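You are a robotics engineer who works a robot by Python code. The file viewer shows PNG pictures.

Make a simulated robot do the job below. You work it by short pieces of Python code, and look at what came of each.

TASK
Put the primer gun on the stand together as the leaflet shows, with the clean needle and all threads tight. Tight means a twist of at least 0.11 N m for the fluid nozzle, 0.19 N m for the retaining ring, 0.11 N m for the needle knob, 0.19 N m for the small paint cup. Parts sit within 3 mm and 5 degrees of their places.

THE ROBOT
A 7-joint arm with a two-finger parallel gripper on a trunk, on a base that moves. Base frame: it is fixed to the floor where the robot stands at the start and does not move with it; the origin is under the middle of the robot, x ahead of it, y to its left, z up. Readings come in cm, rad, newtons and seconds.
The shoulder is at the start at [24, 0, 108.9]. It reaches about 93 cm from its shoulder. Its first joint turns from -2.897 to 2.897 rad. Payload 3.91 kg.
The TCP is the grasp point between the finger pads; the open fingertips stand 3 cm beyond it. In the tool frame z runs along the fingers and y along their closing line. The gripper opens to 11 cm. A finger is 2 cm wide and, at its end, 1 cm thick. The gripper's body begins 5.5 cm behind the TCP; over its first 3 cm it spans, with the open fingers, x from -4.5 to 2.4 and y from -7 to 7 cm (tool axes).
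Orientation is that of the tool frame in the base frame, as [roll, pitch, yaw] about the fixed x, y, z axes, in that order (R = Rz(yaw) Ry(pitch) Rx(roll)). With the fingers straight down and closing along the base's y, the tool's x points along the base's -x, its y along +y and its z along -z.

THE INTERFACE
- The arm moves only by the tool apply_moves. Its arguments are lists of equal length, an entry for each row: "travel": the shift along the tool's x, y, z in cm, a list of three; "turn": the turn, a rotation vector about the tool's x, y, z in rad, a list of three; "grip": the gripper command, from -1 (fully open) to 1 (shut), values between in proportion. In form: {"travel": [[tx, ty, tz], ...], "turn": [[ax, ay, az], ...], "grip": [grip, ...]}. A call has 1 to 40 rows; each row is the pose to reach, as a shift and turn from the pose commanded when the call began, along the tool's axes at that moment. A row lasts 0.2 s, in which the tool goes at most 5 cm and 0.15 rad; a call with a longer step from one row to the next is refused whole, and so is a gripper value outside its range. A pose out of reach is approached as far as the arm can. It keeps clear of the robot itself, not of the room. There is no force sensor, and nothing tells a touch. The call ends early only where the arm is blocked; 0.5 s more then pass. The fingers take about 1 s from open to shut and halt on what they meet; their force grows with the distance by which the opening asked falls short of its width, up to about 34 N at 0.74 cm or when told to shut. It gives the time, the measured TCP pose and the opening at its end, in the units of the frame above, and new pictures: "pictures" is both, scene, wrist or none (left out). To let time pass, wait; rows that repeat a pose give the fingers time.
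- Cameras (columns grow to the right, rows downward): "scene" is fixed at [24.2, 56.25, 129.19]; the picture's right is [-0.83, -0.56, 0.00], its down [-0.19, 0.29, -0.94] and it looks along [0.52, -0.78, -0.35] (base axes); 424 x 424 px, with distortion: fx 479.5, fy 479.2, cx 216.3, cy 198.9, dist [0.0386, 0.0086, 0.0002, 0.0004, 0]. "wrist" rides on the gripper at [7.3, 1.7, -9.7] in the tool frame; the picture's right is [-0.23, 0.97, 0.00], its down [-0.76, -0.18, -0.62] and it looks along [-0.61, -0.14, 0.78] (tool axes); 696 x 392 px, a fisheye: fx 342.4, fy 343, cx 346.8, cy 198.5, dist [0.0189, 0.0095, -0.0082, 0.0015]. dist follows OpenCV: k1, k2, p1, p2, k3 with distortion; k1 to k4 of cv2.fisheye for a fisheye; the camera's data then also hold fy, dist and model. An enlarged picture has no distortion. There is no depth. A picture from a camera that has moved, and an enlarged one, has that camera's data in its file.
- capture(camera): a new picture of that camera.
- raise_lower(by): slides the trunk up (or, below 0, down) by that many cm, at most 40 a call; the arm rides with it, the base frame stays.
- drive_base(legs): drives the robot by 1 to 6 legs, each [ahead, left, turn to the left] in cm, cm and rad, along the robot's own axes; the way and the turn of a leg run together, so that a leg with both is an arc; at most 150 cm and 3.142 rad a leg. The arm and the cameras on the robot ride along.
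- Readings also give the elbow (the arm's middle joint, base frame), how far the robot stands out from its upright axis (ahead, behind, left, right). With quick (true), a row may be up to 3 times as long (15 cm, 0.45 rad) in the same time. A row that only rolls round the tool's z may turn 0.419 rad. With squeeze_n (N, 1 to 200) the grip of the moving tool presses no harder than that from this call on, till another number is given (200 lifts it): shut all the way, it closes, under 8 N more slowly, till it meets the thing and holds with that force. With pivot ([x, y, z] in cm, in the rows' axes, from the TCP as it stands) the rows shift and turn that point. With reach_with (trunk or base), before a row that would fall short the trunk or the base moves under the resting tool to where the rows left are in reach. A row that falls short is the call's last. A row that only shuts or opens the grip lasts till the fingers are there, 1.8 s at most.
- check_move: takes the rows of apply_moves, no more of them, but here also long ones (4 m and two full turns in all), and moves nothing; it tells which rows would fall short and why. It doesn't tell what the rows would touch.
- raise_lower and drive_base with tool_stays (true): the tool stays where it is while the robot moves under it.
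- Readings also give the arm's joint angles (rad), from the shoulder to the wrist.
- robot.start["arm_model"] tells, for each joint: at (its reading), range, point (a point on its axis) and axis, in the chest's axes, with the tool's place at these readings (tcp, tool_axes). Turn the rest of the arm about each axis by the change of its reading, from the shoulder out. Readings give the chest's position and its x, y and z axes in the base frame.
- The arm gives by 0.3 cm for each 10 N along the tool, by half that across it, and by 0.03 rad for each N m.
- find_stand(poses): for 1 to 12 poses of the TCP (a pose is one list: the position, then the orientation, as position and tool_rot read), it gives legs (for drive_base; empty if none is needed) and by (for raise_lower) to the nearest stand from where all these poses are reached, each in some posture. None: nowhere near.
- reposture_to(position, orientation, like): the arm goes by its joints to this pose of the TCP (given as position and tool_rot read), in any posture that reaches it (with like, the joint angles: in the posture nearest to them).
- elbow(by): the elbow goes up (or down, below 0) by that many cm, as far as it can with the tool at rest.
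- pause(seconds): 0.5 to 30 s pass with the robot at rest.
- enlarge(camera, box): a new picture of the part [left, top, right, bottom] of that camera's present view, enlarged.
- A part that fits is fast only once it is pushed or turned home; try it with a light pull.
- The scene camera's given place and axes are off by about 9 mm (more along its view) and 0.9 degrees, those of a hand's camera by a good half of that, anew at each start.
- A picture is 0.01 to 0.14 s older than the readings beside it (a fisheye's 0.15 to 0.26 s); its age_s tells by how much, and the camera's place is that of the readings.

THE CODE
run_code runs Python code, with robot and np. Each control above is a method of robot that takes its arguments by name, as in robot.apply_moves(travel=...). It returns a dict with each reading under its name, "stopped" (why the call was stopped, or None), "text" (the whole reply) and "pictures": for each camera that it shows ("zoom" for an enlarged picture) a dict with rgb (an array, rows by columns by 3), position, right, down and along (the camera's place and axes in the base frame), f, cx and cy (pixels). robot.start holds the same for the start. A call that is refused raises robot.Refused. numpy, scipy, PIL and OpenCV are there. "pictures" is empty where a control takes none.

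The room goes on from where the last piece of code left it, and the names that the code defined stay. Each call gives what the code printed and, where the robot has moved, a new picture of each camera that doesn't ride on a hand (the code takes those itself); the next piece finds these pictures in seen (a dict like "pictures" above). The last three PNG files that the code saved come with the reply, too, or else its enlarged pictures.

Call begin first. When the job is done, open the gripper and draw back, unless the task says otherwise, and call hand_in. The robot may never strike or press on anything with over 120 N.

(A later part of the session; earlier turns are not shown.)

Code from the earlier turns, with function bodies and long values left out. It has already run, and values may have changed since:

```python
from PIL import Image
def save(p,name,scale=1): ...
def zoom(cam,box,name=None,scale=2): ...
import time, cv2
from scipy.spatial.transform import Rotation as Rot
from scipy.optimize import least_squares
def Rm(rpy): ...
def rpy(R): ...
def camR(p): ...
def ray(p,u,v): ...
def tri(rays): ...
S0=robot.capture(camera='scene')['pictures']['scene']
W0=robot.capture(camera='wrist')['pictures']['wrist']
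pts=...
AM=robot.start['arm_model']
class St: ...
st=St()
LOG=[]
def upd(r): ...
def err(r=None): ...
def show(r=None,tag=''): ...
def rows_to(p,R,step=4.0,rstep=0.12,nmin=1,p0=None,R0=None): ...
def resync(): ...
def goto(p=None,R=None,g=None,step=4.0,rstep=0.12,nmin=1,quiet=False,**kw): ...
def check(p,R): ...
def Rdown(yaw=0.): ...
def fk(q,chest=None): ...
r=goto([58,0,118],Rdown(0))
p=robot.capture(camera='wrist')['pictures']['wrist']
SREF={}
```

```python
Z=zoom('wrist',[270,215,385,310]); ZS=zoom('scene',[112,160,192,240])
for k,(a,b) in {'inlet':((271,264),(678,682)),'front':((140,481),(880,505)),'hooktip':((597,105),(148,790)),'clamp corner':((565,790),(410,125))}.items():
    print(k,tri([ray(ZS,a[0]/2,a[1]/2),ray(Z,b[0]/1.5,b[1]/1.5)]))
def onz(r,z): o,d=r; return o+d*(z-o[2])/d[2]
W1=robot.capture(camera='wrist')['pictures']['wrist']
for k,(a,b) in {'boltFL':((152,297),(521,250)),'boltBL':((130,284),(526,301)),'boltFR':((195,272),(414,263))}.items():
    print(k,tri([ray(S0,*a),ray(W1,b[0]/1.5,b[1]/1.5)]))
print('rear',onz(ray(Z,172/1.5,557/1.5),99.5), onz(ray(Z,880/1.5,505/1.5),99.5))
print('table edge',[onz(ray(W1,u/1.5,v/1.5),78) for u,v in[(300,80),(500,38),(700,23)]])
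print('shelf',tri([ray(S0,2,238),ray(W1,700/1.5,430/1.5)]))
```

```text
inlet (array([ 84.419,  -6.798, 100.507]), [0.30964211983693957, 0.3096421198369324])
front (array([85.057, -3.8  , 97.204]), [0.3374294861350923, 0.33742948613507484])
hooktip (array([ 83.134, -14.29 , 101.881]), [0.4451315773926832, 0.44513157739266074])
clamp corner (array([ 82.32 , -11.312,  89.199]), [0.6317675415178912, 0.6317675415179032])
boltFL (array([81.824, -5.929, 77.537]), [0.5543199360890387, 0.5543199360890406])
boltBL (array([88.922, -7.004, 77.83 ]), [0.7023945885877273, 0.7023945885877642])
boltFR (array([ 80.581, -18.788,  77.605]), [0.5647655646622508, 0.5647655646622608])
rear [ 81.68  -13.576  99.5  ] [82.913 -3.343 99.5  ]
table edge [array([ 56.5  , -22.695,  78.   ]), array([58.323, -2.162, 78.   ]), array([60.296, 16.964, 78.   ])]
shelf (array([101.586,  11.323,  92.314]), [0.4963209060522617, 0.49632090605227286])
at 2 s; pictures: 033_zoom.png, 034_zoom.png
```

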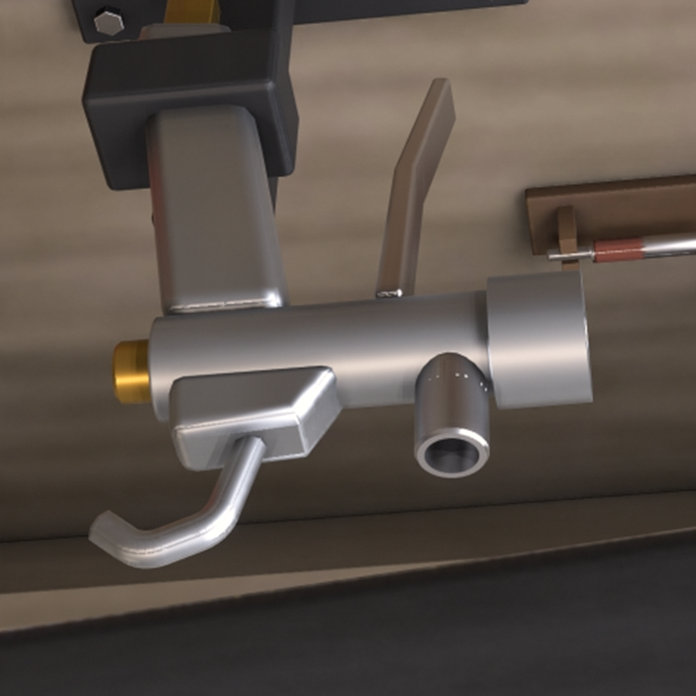

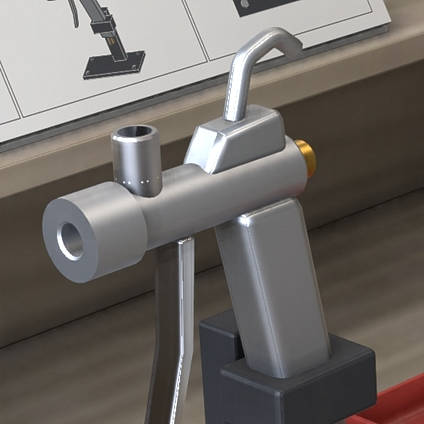

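```python
RNG=np.array(AM['range'])
def Rz(a): return Rot.from_euler('z',a).as_matrix()
def fkb(q,base):
    p,R,pts=fk(q,chest=[14,0,base[3]]); B=Rz(base[2]); o=np.array([base[0],base[1],0])
    return B@p+o,B@R,pts@B.T+o
def ik(p,R,base,q0,w=0.01):
    def f(q):
        pp,RR,_=fkb(q,base)
        return np.r_[(pp-p)/10,Rot.from_matrix(RR.T@R).as_rotvec(),w*(q-q0)]
    s=least_squares(f,np.clip(q0,RNG[:,0]+.01,RNG[:,1]-.01),bounds=(RNG[:,0],RNG[:,1]),max_nfev=60)
    return s.x,np.linalg.norm(s.fun[:6])
def Rax(z,x):
    z=np.array(z,float);z/=np.linalg.norm(z);x=np.array(x,float);x=x-z*(x@z);x/=np.linalg.norm(x)
    return np.array([x,np.cross(z,x),z]).T
A=np.array([0.11,0.994,0])
tg={'front':([85.3,-1,97.2],Rax(-A,[0,0,1])),'frontfar':([86.3,8,97.2],Rax(-A,[0,0,1])),'rear':([83,-19,97.2],Rax(A,[0,0,1])),'rearfar':([81.7,-30,97.2],Rax(A,[0,0,1])),'nozzle':([69,12,83],Rdown(-.11)),'knob':([62,-10,85],Rdown(-.11)),'lid':([63,-22,85],Rdown(-.11)),'cupon':([84.4,-6.8,114],Rdown(-.11))}
qs={'L':np.array(st.last['joint angles']),'R':np.array([1.218,2.073,-0.997,1.991,-0.86,1.813,-2.126]),'U':np.array([0,2.1,0,1.5,0,1.5,0])}
for base in [(8,-6,-.11,110),(14,-4,-.11,110)]:
    print(base)
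    for k,(p,R) in tg.items():
        for n,q0 in qs.items():
            q,e=ik(np.array(p),R,base,q0); pts=fkb(q,base)[2]
            print(' ',k,n,q.round(2),round(e,3),'elbow',pts[3].round(0),'wrist',pts[5].round(0))
```

```text
(8, -6, -0.11, 110)
  front L [-1.17  1.21  1.4   1.19  0.4   1.59  1.55] 0.0 elbow [51. 19. 98.] wrist [88. 19. 97.]
  front R [-0.23  2.04 -2.57  1.46 -1.45  2.01 -3.  ] 0.703 elbow [ 65.  -3. 124.] wrist [ 83.  19. 101.]
  front U [-0.77  0.8   0.35  1.19  1.14  1.97  1.17] 0.0 elbow [55.  8. 87.] wrist [88. 19. 97.]
  frontfar L [-1.08  1.23  1.24  0.81  0.47  1.89  1.58] 0.0 elbow [54. 18. 99.] wrist [89. 28. 97.]
  frontfar R [-0.39  1.99 -2.57  1.27 -1.39  2.01 -3.  ] 0.801 elbow [ 64.   3. 122.] wrist [ 82.  27. 102.]
  frontfar U [-0.97  1.07  0.75  0.81  0.85  2.01  1.42] 0.0 elbow [55. 15. 95.] wrist [89. 28. 97.]
  rear L [0.06 2.07 2.57 1.61 1.54 2.01 3.  ] 0.636 elbow [ 64. -16. 125.] wrist [ 77. -38.  99.]
  rear R [ 1.18  1.21 -1.49  1.42 -0.38  1.35 -1.54] 0.0 elbow [ 45. -40.  98.] wrist [ 81. -39.  97.]
  rear U [ 0.63  0.66 -0.27  1.42 -1.23  1.86 -1.06] 0.0 elbow [ 51. -25.  84.] wrist [ 81. -39.  97.]
  rearfar L [0.27 2.04 2.57 1.43 1.42 2.01 3.  ] 0.715 elbow [ 62. -23. 123.] wrist [ 75. -48. 101.]
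  rearfar R [ 1.18  1.21 -1.38  1.13 -0.4   1.65 -1.56] 0.0 elbow [ 45. -40.  98.] wrist [ 79. -50.  97.]
  rearfar U [ 0.8   0.83 -0.36  1.13 -1.13  2.   -1.19] 0.0 elbow [ 50. -31.  88.] wrist [ 79. -50.  97.]
  nozzle L [-1.63  1.65  1.8   2.06  1.61  1.34  2.71] 0.0 elbow [ 37.  27. 112.] wrist [ 69.  12. 104.]
  nozzle R [ 0.41  1.54 -1.73  2.06 -1.67  1.44 -1.48] 0.0 elbow [ 65. -24. 108.] wrist [ 69.  12. 104.]
  nozzle U [ 0.38  1.72 -1.84  2.06 -1.57  1.27 -1.47] 0.0 elbow [ 65. -22. 114.] wrist [ 69.  12. 104.]
  knob L [-1.28  1.64  1.75  2.47  1.67  1.4   1.96] 0.0 elbow [ 49.  23. 112.] wrist [ 62. -10. 106.]
  knob R [ 1.16  1.63 -1.75  2.47 -1.67  1.41 -1.83] 0.0 elbow [ 46. -42. 111.] wrist [ 62. -10. 106.]
  knob U [ 1.1   1.86 -1.84  2.47 -1.59  1.17 -1.81] 0.0 elbow [ 47. -40. 120.] wrist [ 62. -10. 106.]
  lid L [-0.87  1.61  1.73  2.35  1.66  1.43  1.66] 0.0 elbow [ 60.  14. 111.] wrist [ 63. -22. 106.]
  lid R [ 1.45  1.66 -1.75  2.35 -1.63  1.38 -2.24] 0.0 elbow [ 36. -45. 113.] wrist [ 63. -22. 106.]
  lid U [-0.83  1.81  1.82  2.35  1.57  1.22  1.65] 0.0 elbow [ 61.  12. 118.] wrist [ 63. -22. 106.]
  cupon L [-0.95  1.96  1.34  1.48  1.19  1.82  2.53] 0.0 elbow [ 56.  14. 125.] wrist [ 84.  -7. 134.]
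  cupon R [ 0.67  2.   -1.38  1.48 -1.15  1.78 -2.25] 0.0 elbow [ 57. -29. 126.] wrist [ 84.  -7. 134.]
  cupon U [ 0.62  1.83 -1.21  1.48 -1.33  1.95 -2.19] 0.0 elbow [ 60. -29. 121.] wrist [ 84.  -7. 135.]
(14, -4, -0.11, 110)
  front L [-1.36  1.24  1.55  1.5   0.33  1.44  1.57] 0.0 elbow [52. 25. 98.] wrist [88. 19. 97.]
  front R [-0.19  2.12 -2.57  1.67 -1.34  2.01 -3.  ] 0.538 elbow [ 70.  -2. 126.] wrist [ 84.  19. 100.]
  front U [-0.72  0.6   0.18  1.5   1.18  2.01  0.99] 0.0 elbow [57.  6. 82.] wrist [88. 19. 97.]
  frontfar L [-1.34  1.23  1.44  1.23  0.36  1.7   1.57] 0.0 elbow [53. 24. 98.] wrist [89. 28. 97.]
  frontfar R [-0.36  2.08 -2.57  1.48 -1.26  2.01 -3.  ] 0.629 elbow [ 69.   3. 125.] wrist [ 84.  27. 102.]
  frontfar U [-1.03  0.82  0.56  1.23  0.97  2.01  1.17] 0.0 elbow [56. 15. 88.] wrist [89. 28. 97.]
  rear L [0.13 2.13 2.57 1.73 1.37 2.01 3.  ] 0.505 elbow [ 69. -16. 127.] wrist [ 78. -38. 100.]
  rear R [ 1.37  1.25 -1.58  1.59 -0.32  1.34 -1.58] 0.0 elbow [ 45. -40.  98.] wrist [ 81. -39.  97.]
  rear U [ 0.58  0.54 -0.05  1.59 -1.24  2.   -0.94] 0.0 elbow [ 55. -20.  81.] wrist [ 81. -39.  97.]
  rearfar L [0.34 2.09 2.57 1.52 1.26 2.01 3.  ] 0.603 elbow [ 67. -22. 125.] wrist [ 76. -48. 102.]
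  rearfar R [ 1.36  1.24 -1.47  1.29 -0.35  1.65 -1.57] 0.0 elbow [ 45. -40.  99.] wrist [ 79. -50.  97.]
  rearfar U [ 1.    0.77 -0.5   1.29 -1.    2.01 -1.13] 0.0 elbow [ 51. -30.  86.] wrist [ 79. -50.  97.]
  nozzle L [-1.75  1.68  1.82  2.27  1.65  1.31  2.63] 0.0 elbow [ 39.  29. 113.] wrist [ 69.  12. 104.]
  nozzle R [ 0.49  1.53 -1.75  2.27 -1.72  1.47 -1.35] 0.0 elbow [ 70. -24. 108.] wrist [ 69.  12. 104.]
  nozzle U [ 0.43  1.76 -1.86  2.27 -1.61  1.23 -1.32] 0.0 elbow [ 70. -22. 116.] wrist [ 69.  12. 104.]
  knob L [-1.23  1.65  1.78  2.57  1.61  1.42  1.82] 0.107 elbow [ 56.  24. 112.] wrist [ 64. -10. 105.]
  knob R [ 1.29  1.66 -1.78  2.57 -1.6   1.4  -1.88] 0.108 elbow [ 47. -41. 113.] wrist [ 64. -10. 105.]
  knob U [-1.18  1.86  1.85  2.57  1.54  1.2   1.82] 0.107 elbow [ 57.  22. 119.] wrist [ 64. -10. 105.]
  lid L [-0.8   1.58  1.74  2.49  1.69  1.46  1.45] 0.0 elbow [ 68.  14. 110.] wrist [ 63. -22. 106.]
  lid R [ 1.66  1.69 -1.77  2.49 -1.66  1.35 -2.31] 0.0 elbow [ 34. -42. 114.] wrist [ 63. -22. 106.]
  lid U [-0.74  1.83  1.83  2.49  1.61  1.21  1.43] 0.0 elbow [ 68.  11. 118.] wrist [ 63. -22. 106.]
  cupon L [-1.06  1.98  1.27  1.71  1.11  1.79  2.38] 0.0 elbow [ 60.  18. 125.] wrist [ 84.  -7. 135.]
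  cupon R [ 0.86  2.03 -1.31  1.71 -1.08  1.74 -2.19] 0.0 elbow [ 59. -31. 127.] wrist [ 84.  -7. 135.]
  cupon U [ 0.75  1.76 -1.09  1.71 -1.29  2.01 -2.07] 0.0 elbow [ 63. -31. 118.] wrist [ 84.  -7. 135.]
at 2 s; pictures: none, as the robot has not moved
```

```python
r=robot.drive_base(legs=[[7,-5.5,-0.11]]); print(r['text']); st.last=r; resync()
p=robot.capture(camera='wrist')['pictures']['wrist']; save(p,'w.png',1.5)
print(Rm(r['tool_rot']).T@(p['position']-np.array(r['position'])), Rm(r['tool_rot']).T@camR(p))
```

```text
time_s: 3.1
position: [64.22, -11.97, 117.97]
tool_rot: [-3.141, 0.001, 3.03]
finger_gap: 10.98
joint angles: [-1.22, 2.07, 0.995, 1.993, 0.86, 1.812, 2.128]
elbow: [47.08, 17.96, 127.86]
trunk travel left (down, up): [-60.2, 8.0]
robot x, y, heading: [6.82, -5.41, -0.106]
stands out: [62.8, 34.0, 35.0, 34.0]
chest position: [20.6, -7.16, 108.72]
chest axes: [[0.9941, -0.1088, -0.0004], [0.1088, 0.9941, 0.0004], [0.0004, -0.0005, 1.0]]
[ 7.403  1.669 -9.678] [[-0.224 -0.763 -0.606]
 [ 0.975 -0.176 -0.139]
 [-0.001 -0.622  0.783]]
at 3 s; pictures: scene, w.png
```

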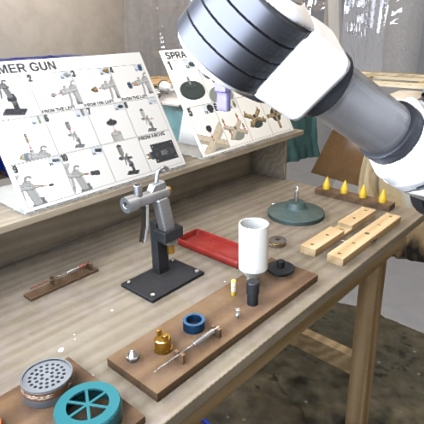

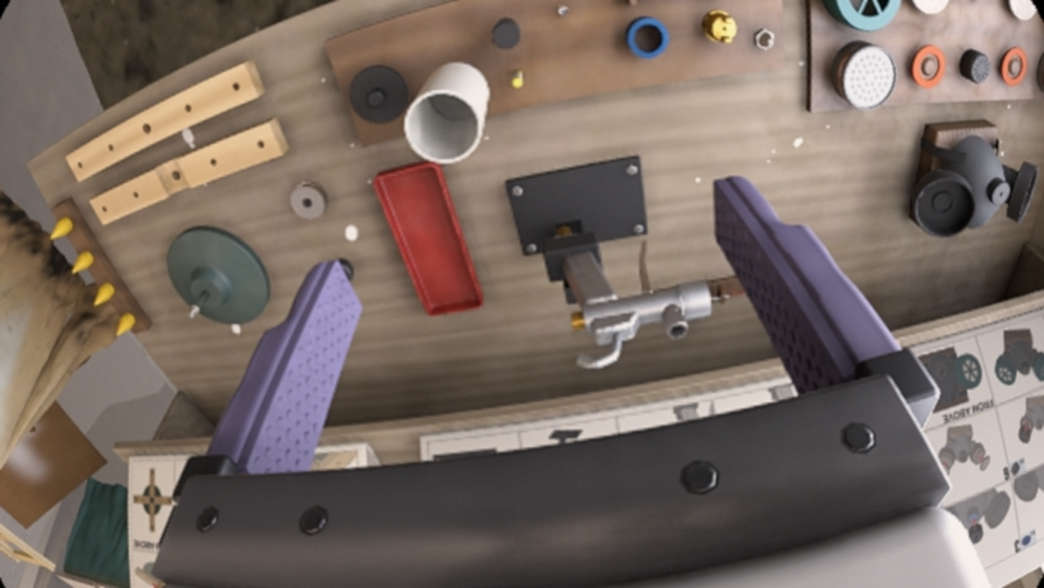

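```python
CAL={'wrist':np.zeros(6),'scene':np.zeros(6)}
def orth(M):
    U,_,V=np.linalg.svd(M); return U@V
def campose(p,cam,cal=None):
    if 'Ctrue' in p and cal is None: return p['Ctrue'],p['Rtrue']
    c=CAL[cam] if cal is None else cal
    R=orth(camR(p)); return np.array(p['position'],float)+R@c[:3], R@Rot.from_rotvec(c[3:]).as_matrix()
def projc(p,Xc):
    Xc=np.atleast_2d(Xc); x=Xc[:,0]/Xc[:,2]; y=Xc[:,1]/Xc[:,2]
    if 'dist' in p:
        d=p['dist']; r=np.hypot(x,y)+1e-12
        if p.get('model')=='fisheye':
            th=np.arctan2(np.hypot(Xc[:,0],Xc[:,1]),Xc[:,2]); thd=th*(1+d[0]*th**2+d[1]*th**4+d[2]*th**6+d[3]*th**8)
            rr=np.hypot(Xc[:,0],Xc[:,1])+1e-12; x=Xc[:,0]/rr*thd;y=Xc[:,1]/rr*thd
        else:
            k=1+d[0]*r**2+d[1]*r**4+d[4]*r**6
            x,y=x*k+2*d[2]*x*y+d[3]*(r*r+2*x*x), y*k+d[2]*(r*r+2*y*y)+2*d[3]*x*y
    return np.c_[p['f']*x+p['cx'],p.get('fy',p['f'])*y+p['cy']]
def camof(p): return p.get('cam') or ('scene' if abs(p['position'][1]-56.25)<.01 and abs(p['position'][0]-24.2)<.01 else 'wrist')
def proj(p,X,cal=None):
    C,R=campose(p,camof(p),cal); return projc(p,(np.atleast_2d(X)-C)@R)
_ray=ray
def ray(p,u,v):
    C,R=campose(p,camof(p)); q=dict(p); q['position']=C;q['right'],q['down'],q['along']=R.T
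    return _ray(q,u,v)
def cap(cam='wrist'): return robot.capture(camera=cam)['pictures'][cam]
def zoomat(cam,full,X,half,name=None,scale=1.5):
    u,v=proj(full,X)[0]; H,W=full['rgb'].shape[:2]
    if not(0<=u<W and 0<=v<H): return None
    l=np.clip(round(u-half),0,W-2*half);t=np.clip(round(v-half),0,H-2*half)
    return zoom(cam,[l,t,l+2*half,t+2*half],name,scale)
Wf=cap()
LM=[onz(ray(Wf,u/1.5,v/1.5),77.2) for u,v in [(351,232),(236,328),(798,143),(697,179),(773,151),(769,159),(370,181),(324,80),(802,63),(189,135)]]
print(np.array(LM))
t0=time.time()
ims=[]
for X in LM:
    z=zoomat('wrist',Wf,X,40); u,v=proj(z,X)[0]; im=z['rgb'].copy(); cv2.drawMarker(im,(int(u),int(v)),(255,0,0),cv2.MARKER_CROSS,10,1); ims.append(cv2.resize(im,(300,300),interpolation=cv2.INTER_AREA)); print(z['f'],z['cx'],z['cy'],z['rgb'].shape)
print(time.time()-t0)
Image.fromarray(np.vstack([np.hstack(ims[:5]),np.hstack(ims[5:])])).save('m.png')
```

```text
[[ 78.943 -38.329  77.2  ]
 [ 86.435 -63.977  77.2  ]
 [ 84.336  14.036  77.2  ]
 [ 85.544   1.362  77.2  ]
 [ 84.55   10.803  77.2  ]
 [ 85.417  10.214  77.2  ]
 [ 73.917 -32.946  77.2  ]
 [ 61.637 -32.225  77.2  ]
 [ 75.132  15.431  77.2  ]
 [ 59.619 -50.894  77.2  ]]
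2574.9 1251.5 702.2 (696, 696, 3)
2128.2 1687.6 196.7 (696, 696, 3)
1920.9 -873.8 1037.8 (696, 696, 3)
2453.3 -572.3 970.4 (696, 696, 3)
2066.1 -817.1 1029.6 (696, 696, 3)
2096.7 -814.2 1001.2 (696, 696, 3)
2562.2 1149.2 972.3 (696, 696, 3)
2110.9 1280.1 1380.6 (696, 696, 3)
1697.0 -812.9 1314.9 (696, 696, 3)
1633.0 1655.3 999.7 (696, 696, 3)
14.076346158981323
at 3 s; pictures: m.png
```

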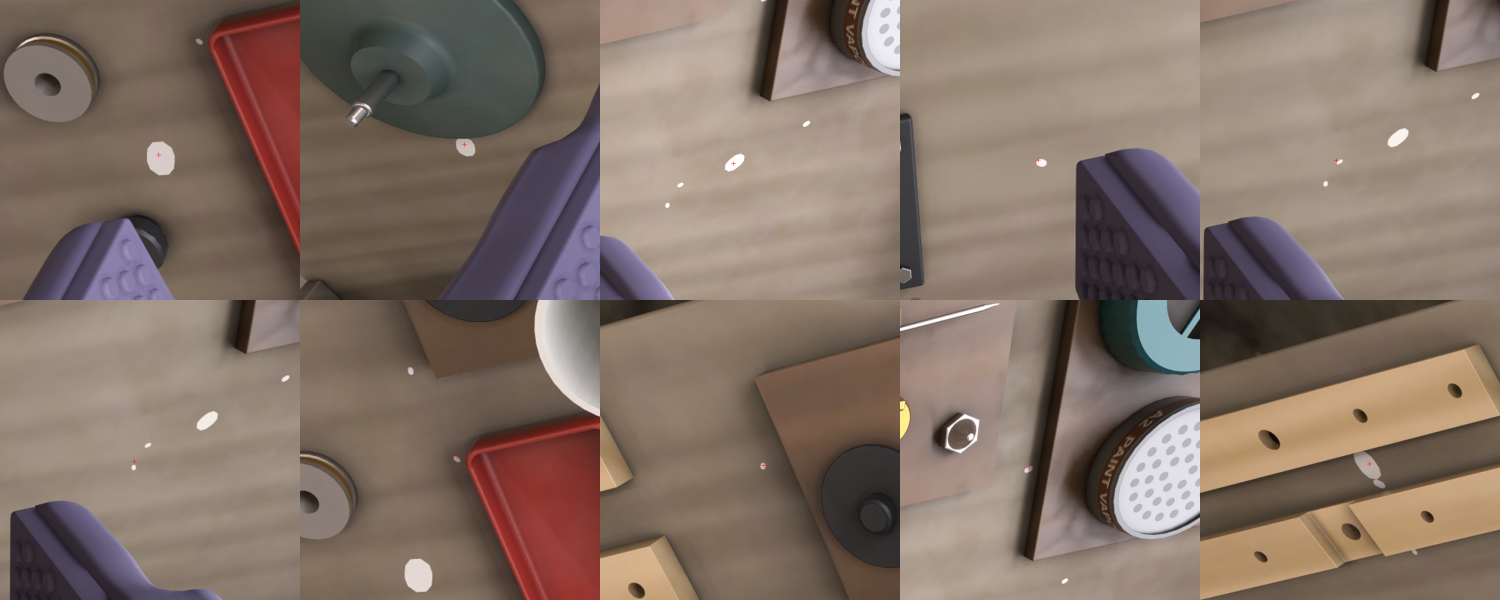

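```python
from scipy import ndimage as ndi
def blobs(z):
    im=z['rgb'].astype(float); g=im.min(2)
    g=ndi.gaussian_filter(g,0.8)
    bg=cv2.medianBlur(g.astype(np.uint8),151).astype(float)
    d=g-bg; lab,n=ndi.label(d>25); out=[]
    for i,s in enumerate(ndi.find_objects(lab)):
        m=(lab[s]==i+1); a=m.sum()
        if a<8 or a>9000: continue
        y0,y1,x0,x1=s[0].start-6,s[0].stop+6,s[1].start-6,s[1].stop+6
        if y0<0 or x0<0 or y1>g.shape[0] or x1>g.shape[1]: continue
        sub=g[y0:y1,x0:x1]; M=(lab[y0:y1,x0:x1]==i+1); ring=ndi.binary_dilation(M,iterations=5)&~ndi.binary_dilation(M,iterations=3)
        b=np.median(sub[ring]); pk=np.percentile(sub[M],80)
        if sub[ring].std()>0.12*(pk-b) or pk-b<30: continue
        w=np.clip((sub-b)/(pk-b)*1.5-0.25,0,1)*ndi.binary_dilation(M,iterations=2)
        yy,xx=np.mgrid[y0:y1,x0:x1]; cx=(w*xx).sum()/w.sum();cy=(w*yy).sum()/w.sum()
        cov=np.cov(np.c_[xx.ravel(),yy.ravel()].T,aweights=w.ravel()); ea=4*np.pi*np.sqrt(max(np.linalg.det(cov),1e-9))
        if not .85<w.sum()/ea<1.05 and a>40: continue
        out.append((cx,cy,w.sum()))
    return out
CLUS=[[84.5,13,77.2],[85.5,1.4,77.2],[72,-31,77.2],[79,-38.3,77.2],[61.6,-32.2,77.2],[75.1,15.4,77.2],[73,-17,77.2]]
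VIEWS=[]
def view(extra=(),half=45):
    f=cap(); v={'full':f,'r':st.last,'cp':st.p.copy(),'cR':st.R.copy(),'z':[],'x':{}}
    for X in CLUS:
        Xc=(np.array(X)-f['position'])@camR(f)
        if Xc[2]/np.linalg.norm(Xc)<0.6: continue
        z=zoomat('wrist',f,X,half)
        if z is not None: v['z'].append(z)
    for k,(X,h) in dict(extra).items():
        v['x'][k]=zoomat('wrist',f,X,h)
    VIEWS.append(v); return v
GUN=np.array([84.3,-9,98])
v=view({'gun':(GUN,60)})
for z in v['z']:
    print([onz(ray(z,b[0],b[1]),77.2).round(2).tolist()+[round(b[2])] for b in blobs(z)])
for p_,yaw in [([66,0,112],-0.8),([70,-12,112],0.7),([76,-18,114],1.45),([82,-8,116],2.3)]:
    print(check(p_,Rdown(yaw)))
    goto(p_,Rdown(yaw)); robot.pause(seconds=0.5); v=view({'gun':(GUN,70)})
Image.fromarray(np.vstack([np.hstack([VIEWS[i]['full']['rgb'] for i in (1,2)]),np.hstack([VIEWS[i]['full']['rgb'] for i in (3,4)])])).save('m.png')
```

```text
[[83.22, 18.06, 77.2, 113], [84.28, 14.11, 77.2, 906], [84.66, 10.96, 77.2, 77], [85.78, 10.18, 77.2, 72]]
[[85.74, 1.5, 77.2, 259]]
[[69.39, -32.81, 77.2, 143], [74.0, -33.05, 77.2, 116]]
[[73.99, -33.04, 77.2, 119], [79.15, -38.34, 77.2, 3233]]
[[61.64, -32.29, 77.2, 120], [69.4, -32.81, 77.2, 99]]
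[[83.2, 18.05, 77.2, 91]]
[[73.98, -19.05, 77.2, 136]]
every row is in reach
 t 4.7 pos [65.96, -0.01, 112.08] dp [-0.04 -0.01  0.08] dr(tool) [ 0.002 -0.002 -0.002] gap 10.98 q [-1.382, 1.77, 1.007, 2.046, 1.105, 1.957, 3.016] elb [43.6, 23.9, 117.43] 
every row is in reach
 t 8.2 pos [69.85, -12.07, 111.95] dp [-0.15 -0.07 -0.05] dr(tool) [ 0.003  0.003 -0.004] gap 10.98 q [-1.121, 1.983, 1.178, 1.955, 1.033, 1.744, 1.361] elb [50.6, 17.41, 124.55] 
every row is in reach
 t 10.5 pos [75.97, -18.02, 114.09] dp [-0.03 -0.02  0.09] dr(tool) [-0.001  0.002 -0.001] gap 10.98 q [-0.867, 2.053, 1.299, 1.689, 1.051, 1.752, 0.644] elb [55.77, 10.77, 126.27] 
every row is in reach
 t 13.0 pos [81.8, -8.06, 115.96] dp [-0.2  -0.06 -0.04] dr(tool) [-0.003 -0.005 -0.006] gap 10.98 q [-0.948, 2.08, 1.379, 1.454, 1.07, 1.799, 0.112] elb [53.91, 12.49, 126.46]
at 13 s; pictures: scene, m.png
```

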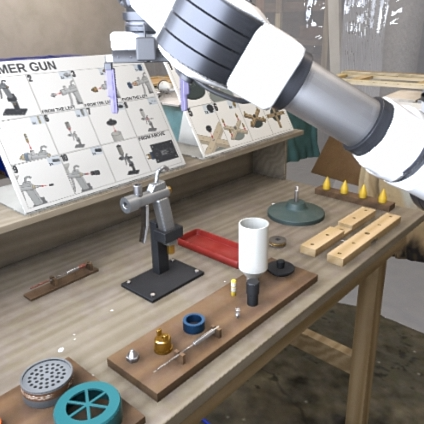

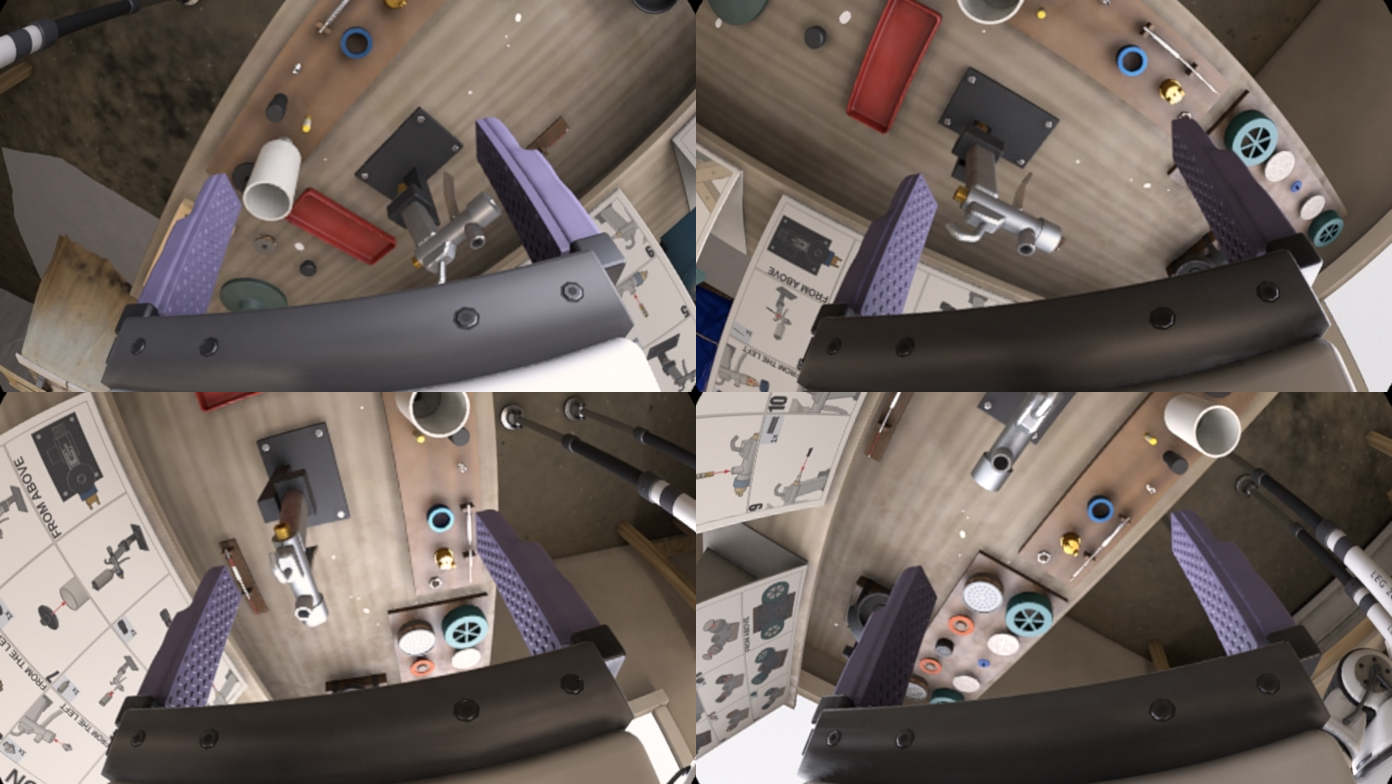

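```python
def Rt(yaw,pitch=0,roll=0): return Rdown(yaw)@Rot.from_rotvec([0,pitch,0]).as_matrix()@Rot.from_rotvec([roll,0,0]).as_matrix()
for p_,R_ in [([82,-14,116],Rt(3.1,0.3)),([80,-2,113],Rt(3.9,0.2)),([82,10,110],Rt(4.6,0.0)),([78,0,113],Rt(4.4,0.55)),([76,-8,116],Rt(3.0,0.2,0.4))]:
    c=check(p_,R_); print(c)
    if 'every row' not in c: continue
    goto(p_,R_); robot.pause(seconds=0.5); v=view({'gun':(GUN,70)})
Image.fromarray(np.vstack([np.hstack([VIEWS[i]['full']['rgb'] for i in (-4,-3)]),np.hstack([VIEWS[i]['full']['rgb'] for i in (-2,-1)])])).save('m.png')
```

```text
every row is in reach
 t 15.5 pos [81.96, -14.05, 116.03] dp [-0.04 -0.05  0.03] dr(tool) [-0.005 -0.002 -0.002] gap 10.98 q [-0.937, 1.981, 1.21, 1.689, 1.346, 1.669, -0.918] elb [55.01, 13.4, 124.19] 
every row is in reach
 t 17.7 pos [79.83, -1.77, 113.04] dp [-0.17  0.23  0.04] dr(tool) [-0.001  0.002 -0.006] gap 10.98 q [-1.15, 2.005, 1.293, 1.716, 1.297, 1.745, -1.51] elb [49.55, 17.67, 124.96] 
every row is in reach
 t 20.1 pos [81.77, 9.97, 110.11] dp [-0.23 -0.03  0.11] dr(tool) [-0.002  0.002 -0.003] gap 10.98 q [-1.236, 1.946, 1.414, 1.452, 1.213, 1.759, -1.852] elb [47.99, 20.38, 122.41] 
every row is in reach
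 t 22.0 pos [77.83, 0.09, 113.03] dp [-0.17  0.09  0.03] dr(tool) [ 0.001 -0.004 -0.005] gap 10.98 q [-1.129, 2.117, 1.375, 1.843, 1.471, 1.874, -2.068] elb [49.41, 15.75, 127.81] 
every row is in reach
 t 25.2 pos [75.95, -7.98, 115.97] dp [-0.05  0.02 -0.03] dr(tool) [ 0.001 -0.003  0.003] gap 10.98 q [-1.03, 2.077, 1.216, 1.859, 1.391, 1.92, -0.871] elb [52.14, 14.27, 127.17]
at 26 s; pictures: scene, m.png
```

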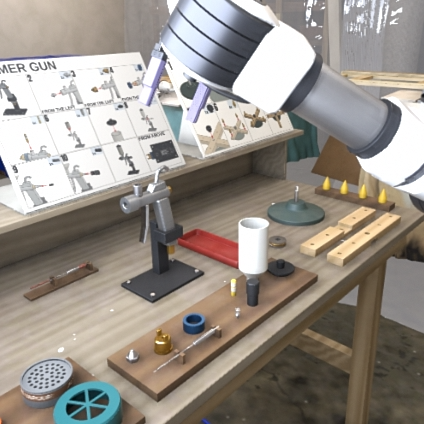

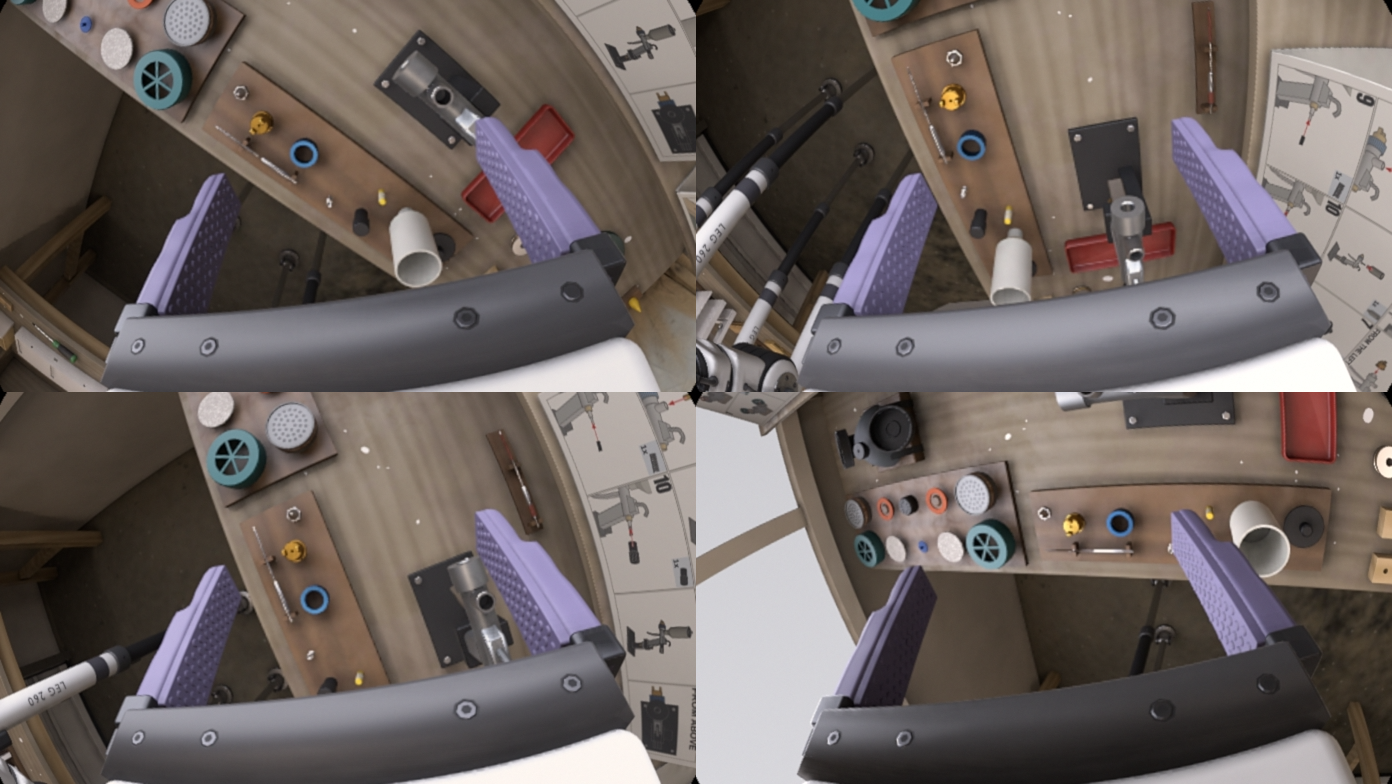

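```python
L0=np.array([[83.22,18.06],[84.28,14.11],[84.66,10.96],[85.78,10.18],[85.74,1.5],[69.39,-32.81],[74,-33.05],[79.15,-38.34],[61.64,-32.29],[73.98,-19.05],[75.13,15.43]])
L0=np.c_[L0,np.full(len(L0),77.2)]
def collect(v,L):
    obs=[]
    for z in v['z']:
        if 'bl' not in z: z['bl']=blobs(z)
        for b in z['bl']:
            P=onz(ray(z,b[0],b[1]),L[:,2].mean()); d=np.linalg.norm(L[:,:2]-P[:2],axis=1); j=d.argmin()
            obs.append((j,(b[0]-z['cx'])/z['f'],(b[1]-z['cy'])/z['f'],d[j],P,b[2]))
    return obs
for i,v in enumerate(VIEWS):
    o=collect(v,L0); print(i,[(int(a[0]),(a[4]-L0[a[0]])[:2].round(1).tolist()) for a in o if a[3]<3])
for v in VIEWS:
    f=v['full']; R=orth(camR(f)); Rr=Rm(v['r']['tool_rot'])
    print(v['cR'].T@(f['position']-v['cp']), Rr.T@(f['position']-np.array(v['r']['position'])), Rot.from_matrix(v['cR'].T@R).as_rotvec().round(4), Rot.from_matrix(Rr.T@R).as_rotvec().round(4))
```

```text
0 [(0, [-0.0, -0.0]), (1, [-0.0, -0.0]), (2, [-0.0, 0.0]), (3, [-0.0, -0.0]), (4, [-0.0, -0.0]), (5, [-0.0, -0.0]), (6, [-0.0, 0.0]), (6, [-0.0, 0.0]), (7, [-0.0, -0.0]), (8, [-0.0, -0.0]), (5, [0.0, -0.0]), (0, [-0.0, -0.0]), (9, [0.0, 0.0])]
1 [(1, [-0.2, 0.0]), (2, [-0.2, 0.0]), (3, [-0.2, 0.0]), (4, [-0.2, 0.0]), (7, [-0.2, -0.2]), (7, [-0.2, -0.2]), (9, [-0.2, -0.0])]
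2 [(2, [0.3, 0.6]), (3, [0.3, 0.6]), (1, [0.3, 0.6]), (0, [0.3, 0.7]), (4, [0.3, 0.6]), (6, [0.1, 0.6]), (7, [0.1, 0.6]), (1, [0.3, 0.7]), (0, [0.3, 0.7]), (9, [0.2, 0.5])]
3 [(3, [0.2, 1.3]), (2, [0.2, 1.3]), (1, [0.2, 1.4]), (0, [0.2, 1.5]), (4, [0.1, 1.2]), (0, [0.2, 1.5]), (9, [-0.0, 1.0])]
4 [(2, [0.7, 0.6]), (2, [-0.4, 1.4]), (1, [-0.4, 1.4]), (0, [-0.4, 1.5]), (2, [-0.4, 1.4])]
5 [(2, [0.0, -0.2]), (2, [-1.1, 0.6]), (1, [-1.1, 0.7]), (0, [-1.1, 0.8]), (7, [-1.1, 0.7]), (8, [-1.0, 0.5]), (1, [-1.1, 0.7]), (0, [-1.1, 0.8]), (9, [-1.1, 0.5])]
6 [(4, [-0.8, -0.1]), (5, [-0.9, -0.2]), (8, [-1.0, -0.2]), (5, [-1.0, -0.2]), (8, [-1.0, -0.2]), (1, [-0.8, -0.1]), (9, [-0.9, -0.1])]
7 [(4, [-0.5, 0.0]), (5, [-0.7, -0.3]), (7, [-0.6, -0.2]), (5, [-0.6, -0.3]), (9, [-0.6, -0.1])]
8 [(0, [-0.5, -0.3]), (1, [-0.6, -0.3]), (2, [-0.6, -0.3]), (3, [-0.6, -0.3]), (4, [-0.6, -0.3]), (0, [-0.5, -0.3])]
9 [(2, [0.1, -0.2]), (2, [-1.1, 0.6]), (1, [-1.1, 0.6]), (0, [-1.1, 0.7]), (6, [-0.9, 0.7]), (5, [-0.9, 0.6]), (5, [-0.9, 0.6]), (8, [-0.8, 0.6]), (0, [-1.1, 0.7]), (9, [-1.0, 0.6])]
[ 7.403  1.669 -9.678] [ 7.403  1.669 -9.678] [-0.478 -0.6    1.721] [-0.478 -0.6    1.721]
[ 7.251  1.634 -9.65 ] [ 7.207  1.672 -9.587] [-0.479 -0.6    1.719] [-0.478 -0.598  1.722]
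[ 7.311  1.674 -9.78 ] [ 7.175  1.631 -9.813] [-0.474 -0.603  1.722] [-0.478 -0.605  1.725]
[ 7.215  1.512 -9.78 ] [ 7.21   1.494 -9.675] [-0.478 -0.6    1.722] [-0.48  -0.603  1.722]
[ 7.322  1.741 -9.66 ] [ 7.353  1.619 -9.733] [-0.483 -0.605  1.718] [-0.476 -0.605  1.723]
[ 7.335  1.68  -9.758] [ 7.34   1.689 -9.725] [-0.481 -0.602  1.723] [-0.475 -0.605  1.723]
[ 7.301  1.713 -9.795] [ 7.266  2.056 -9.745] [-0.48  -0.598  1.722] [-0.479 -0.603  1.727]
[ 7.189  1.463 -9.74 ] [ 7.26   1.722 -9.613] [-0.476 -0.6    1.724] [-0.476 -0.603  1.725]
[ 7.322  1.513 -9.821] [ 7.23   1.724 -9.845] [-0.481 -0.602  1.72 ] [-0.478 -0.599  1.726]
[ 7.218  1.684 -9.67 ] [ 7.249  1.655 -9.717] [-0.48  -0.605  1.723] [-0.479 -0.601  1.721]
at 26 s; pictures: none, as the robot has not moved
```

```python
TC0=np.array([7.3,1.7,-9.7])
RC0=Rot.from_rotvec(np.mean([Rot.from_matrix(Rm(v['r']['tool_rot']).T@orth(camR(v['full']))).as_rotvec() for v in VIEWS],0)).as_matrix()
# nominal: looks at the TCP, right is level
al=-TC0/np.linalg.norm(TC0); print(RC0, al)
def srcs(v):
    f=v['full']; Rc=orth(camR(f))@RC0.T
    return {'cmd':(v['cp'],v['cR']),'read':(np.array(v['r']['position']),Rm(v['r']['tool_rot'])),'cam':(f['position']-Rc@TC0,Rc)}
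def assoc(v,L,tol):
    o=collect(v,L); P=np.array([a[4][:2] for a in o])
    best=None
    for a in o:
        for j in range(len(L)):
            s=a[4][:2]-L[j,:2]
            if np.linalg.norm(s)>2.2: continue
            D=np.linalg.norm((P-s)[:,None]-L[None,:,:2],axis=2); sc=np.clip(D.min(1),0,tol).sum()
            if best is None or sc<best[0]: best=(sc,D)
    D=best[1]
    return [(D[i].argmin(),a[1],a[2]) for i,a in enumerate(o) if D[i].min()<tol]
def BA(VS,L,he0=np.zeros(6),sp=0.1,sr=0.0025):
    n=len(VS); OB=[v['obs'] for v in VS]; SR=[srcs(v) for v in VS]
    def unpack(x): return x[:6],np.c_[x[7:7+2*len(L)].reshape(-1,2),np.full(len(L),x[6])],x[7+2*len(L):].reshape(n,6)
    def f(x):
        he,LL,D=unpack(x); out=[]; RC=RC0@Rot.from_rotvec(he[3:]).as_matrix()
        for i in range(n):
            p=SR[i]['read'][0]+D[i,:3]; R=SR[i]['read'][1]@Rot.from_rotvec(D[i,3:]).as_matrix()
            C=p+R@(TC0+he[:3]); Rc=R@RC; o=np.array(OB[i])
            if len(o):
                Xc=(LL[o[:,0].astype(int)]-C)@Rc
                out.append(((Xc[:,:2]/Xc[:,2:]-o[:,1:3])/0.0003).ravel())
            for k in ('read','cam'):
                out.append((p-SR[i][k][0])/sp); out.append(Rot.from_matrix(R.T@SR[i][k][1]).as_rotvec()/sr)
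        out.append((LL[:,:2]-L[:,:2]).ravel()/3); out.append(he/np.r_[[.5]*3,[.01]*3])
        return np.concatenate(out)
    x0=np.r_[he0,L[:,2].mean(),L[:,:2].ravel(),np.zeros(6*n)]
    s=least_squares(f,x0,loss='soft_l1',f_scale=2,x_scale='jac')
    cov=np.linalg.inv(s.jac.T@s.jac)
    return unpack(s.x),np.sqrt(np.diag(cov))[:7],s
for v in VIEWS: v['obs']=assoc(v,L0,0.45)
(he,L1,D),sd,s=BA(VIEWS,L0)
print(he.round(4),sd.round(4),s.cost,len(s.fun)); print(L1)
for v,d in zip(VIEWS,D):
    S=srcs(v); p=S['read'][0]+d[:3]; R=S['read'][1]@Rot.from_rotvec(d[3:]).as_matrix()
    print(len(v['obs']),*[(k,(S[k][0]-p).round(2).tolist(),(Rot.from_matrix(S[k][1]@R.T).as_rotvec()*1000).round(1).tolist()) for k in S])
```

```text
[[-0.227 -0.762 -0.606]
 [ 0.974 -0.178 -0.142]
 [ 0.    -0.623  0.783]] [-0.596 -0.139  0.791]
[ 0.381 -0.043  0.091  0.01   0.001  0.008] [0.093 0.069 0.173 0.001 0.002 0.003 0.216] 23.021978640198597 306
[[ 83.2    18.906  76.261]
 [ 84.241  14.851  76.261]
 [ 84.591  11.634  76.261]
 [ 85.717  10.822  76.261]
 [ 85.581   1.976  76.261]
 [ 68.701 -32.736  76.261]
 [ 73.357 -32.987  76.261]
 [ 78.521 -38.353  76.261]
 [ 60.852 -32.183  76.261]
 [ 73.474 -18.823  76.261]
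 [ 75.13   15.43   76.261]]
13 ('cmd', [0.07, -0.07, -0.09], [-0.4, 0.3, -2.7]) ('read', [0.07, -0.07, -0.09], [-0.4, 0.3, -2.7]) ('cam', [-0.03, -0.05, -0.12], [0.8, 1.0, 0.6])
7 ('cmd', [-0.0, 0.07, -0.01], [1.9, 0.2, -5.3]) ('read', [-0.04, 0.06, 0.07], [-0.7, -0.1, -2.9]) ('cam', [0.02, 0.01, -0.06], [1.8, -0.2, 0.1])
10 ('cmd', [0.02, 0.05, -0.01], [2.4, 1.6, -2.1]) ('read', [-0.13, -0.02, -0.06], [-1.5, 2.2, 1.5]) ('cam', [0.03, -0.0, 0.06], [-1.3, 0.7, -0.9])
7 ('cmd', [-0.06, -0.0, -0.03], [2.3, -1.5, -2.1]) ('read', [-0.09, -0.02, 0.06], [0.4, -0.7, -1.5]) ('cam', [0.11, 0.06, 0.04], [2.0, -0.5, -0.0])
5 ('cmd', [0.13, 0.06, 0.04], [-2.2, -4.2, -4.7]) ('read', [-0.07, -0.0, -0.0], [-0.2, 1.0, 0.9]) ('cam', [0.05, 0.04, 0.04], [2.0, -0.8, 0.2])
9 ('cmd', [0.02, 0.03, -0.04], [3.5, -1.6, 0.5]) ('read', [-0.02, -0.02, -0.01], [-1.8, 0.6, 0.4]) ('cam', [0.02, 0.02, 0.03], [1.5, 0.1, 0.9])
7 ('cmd', [0.08, -0.1, -0.01], [0.9, 3.0, -3.8]) ('read', [-0.09, 0.13, 0.03], [0.5, -0.2, 2.3]) ('cam', [0.11, -0.15, 0.07], [-1.2, 0.2, -1.5])
5 ('cmd', [0.25, 0.05, -0.06], [-2.0, 1.4, -0.7]) ('read', [0.02, 0.02, 0.05], [-0.2, -0.4, 1.9]) ('cam', [0.01, -0.02, -0.04], [0.4, 0.5, -0.2])
6 ('cmd', [0.18, -0.04, -0.09], [3.0, 0.7, -2.9]) ('read', [0.01, 0.05, -0.06], [-1.2, 0.6, 1.8]) ('cam', [0.02, -0.07, 0.02], [-0.1, -1.3, -0.6])
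10 ('cmd', [0.07, -0.01, 0.0], [-1.5, -3.1, -0.7]) ('read', [0.02, 0.01, -0.03], [0.6, 0.6, -1.8]) ('cam', [-0.04, 0.03, -0.02], [-0.5, -0.1, 0.9])
at 26 s; pictures: none, as the robot has not moved
```

```python
def setpose(v,p,R):
    v['p']=p;v['R']=R; C=p+R@TCAM; Rc=R@RCAM
    for z in [v['full']]+v['z']+list(v['x'].values()):
        if z is not None: z['Ctrue']=C; z['Rtrue']=Rc
def applyBA(VS,he,L1,D):
    global TCAM,RCAM,LMK
    TCAM=TC0+he[:3]; RCAM=RC0@Rot.from_rotvec(he[3:]).as_matrix(); LMK=L1
    CAL['wrist']=np.r_[RC0.T@he[:3],he[3:]]
    for v,d in zip(VS,D):
        S=srcs(v); setpose(v,S['read'][0]+d[:3],S['read'][1]@Rot.from_rotvec(d[3:]).as_matrix())
applyBA(VIEWS,he,L1,D)
print('mask port',tri([ray(VIEWS[0]['full'],1000/1.5,192/1.5),ray(VIEWS[9]['full'],859-696,451-392)]))
print('mask filter mount',tri([ray(VIEWS[0]['full'],940/1.5,200/1.5),ray(VIEWS[9]['full'],889-696,431-392)]))
print('leaflet corner',tri([ray(VIEWS[0]['full'],421/1.5,436/1.5),ray(VIEWS[2]['full'],869-696,227)]), tri([ray(VIEWS[0]['full'],421/1.5,436/1.5),ray(S0,184,168)]))
print('leaflet left corner',tri([ray(VIEWS[7]['full'],1273-696,50),ray(S0,26,213)]))
ims=[cv2.resize(VIEWS[i]['x']['gun']['rgb'],(500,500),interpolation=cv2.INTER_AREA) for i in (0,1,2,3,7,8)]
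Image.fromarray(np.vstack([np.hstack(ims[:3]),np.hstack(ims[3:])])).save('m.png')
```

```text
mask port (array([91.746, 39.342, 86.273]), [0.06087336859252441, 0.06087336859253387])
mask filter mount (array([92.157, 31.114, 84.414]), [0.5713148793086112, 0.571314879308602])
leaflet corner (array([ 67.806, -16.716, 117.826]), [0.2103942917378817, 0.21039429173787813]) (array([ 94.014, -33.739,  95.424]), [0.14788734184684196, 0.1478873418468478])
leaflet left corner (array([99.858,  7.181, 95.745]), [0.41129721236695704, 0.4112972123669376])
at 26 s; pictures: m.png
```

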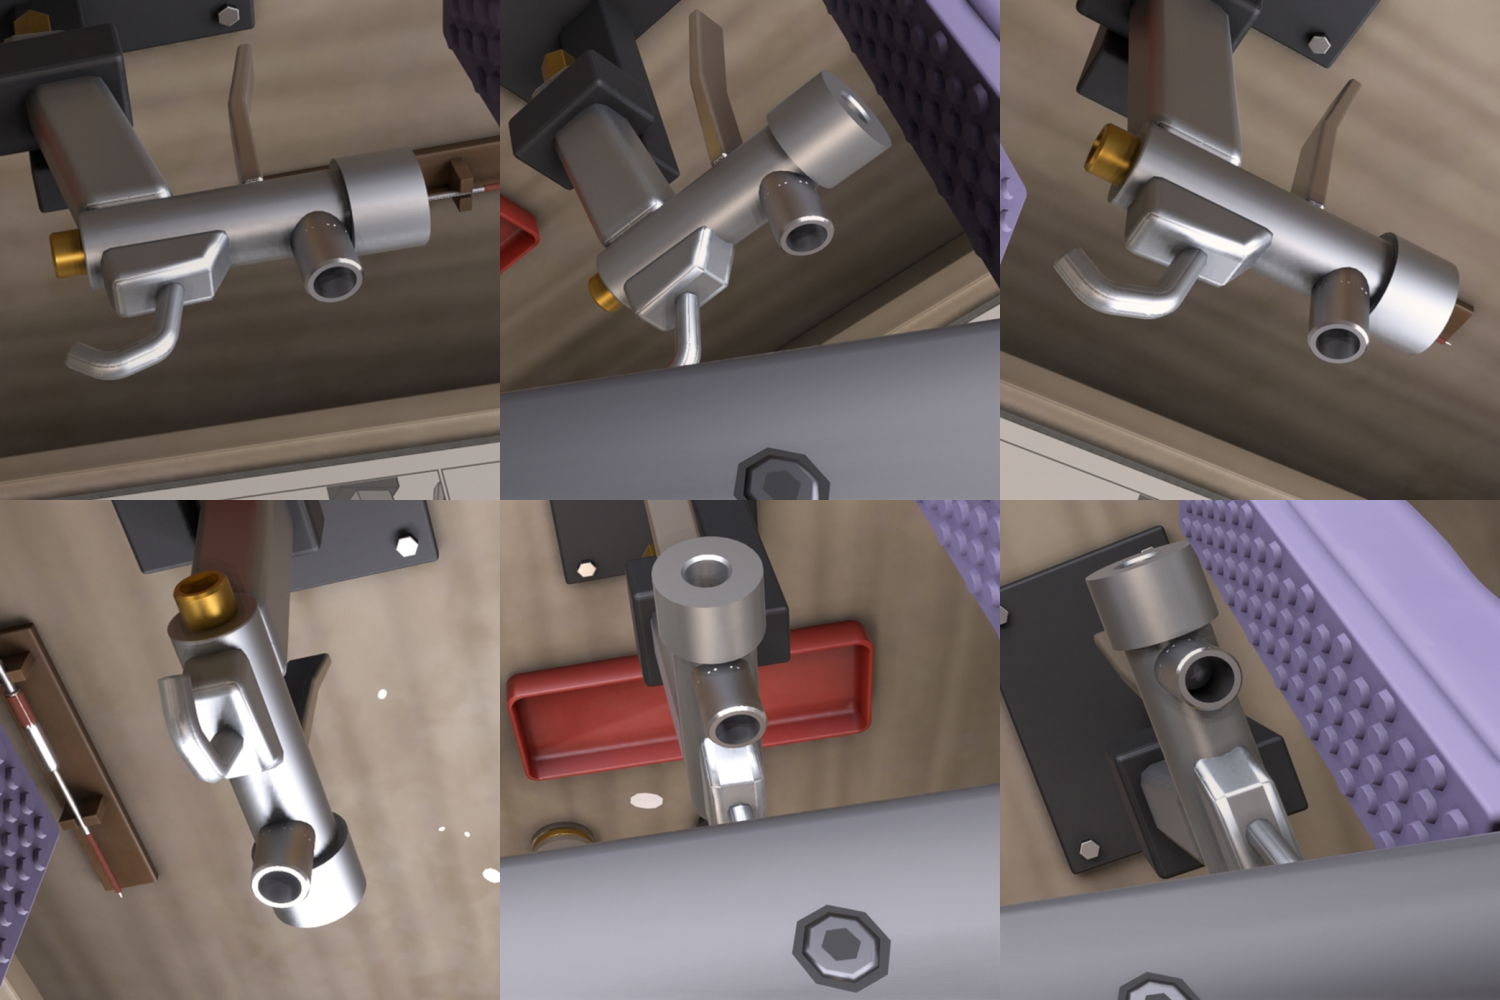

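```python
st.p=st.p-np.array([0.08,0,-0.03]); st.R=Rz(0.0025)@st.R
goto([76,6,116],Rt(1.46))
goto([82,8,110],Rt(1.46,0.8)); robot.pause(seconds=0.5); v=view({'gun':(GUN,70)})
print(check([86,8,103],Rt(1.46,np.pi/2)))
goto([85.5,8,103],Rt(1.46,np.pi/2)); robot.pause(seconds=0.5); v=view({'gun':(GUN+[0.5,4,-1],50)})
Image.fromarray(np.hstack([VIEWS[i]['full']['rgb'] for i in (-2,-1)])).save('m.png')
save(v['x']['gun'],'z1.png')
```

```text
t 28.8 pos [75.97, 6.03, 115.95] dp [-0.03  0.03 -0.05] dr(tool) [0.003 0.001 0.003] gap 10.98 q [-1.292, 1.93, 1.173, 1.606, 1.171, 1.927, 1.115] elb [46.2, 21.22, 122.43] 
 t 30.7 pos [81.84, 7.93, 110.1] dp [-0.16 -0.07  0.1 ] dr(tool) [-0.001  0.004  0.006] gap 10.98 q [-1.222, 1.642, 1.23, 1.206, 0.789, 1.817, 1.335] elb [49.08, 22.36, 112.22] 
every row is in reach
 t 33.0 pos [85.4, 8.05, 102.86] dp [-0.1   0.05 -0.14] dr(tool) [-0.006 -0.001 -0.003] gap 10.98 q [-1.066, 1.271, 1.126, 0.859, 0.482, 1.883, 1.445] elb [52.97, 18.7, 100.46]
at 33 s; pictures: scene, m.png, z1.png
```

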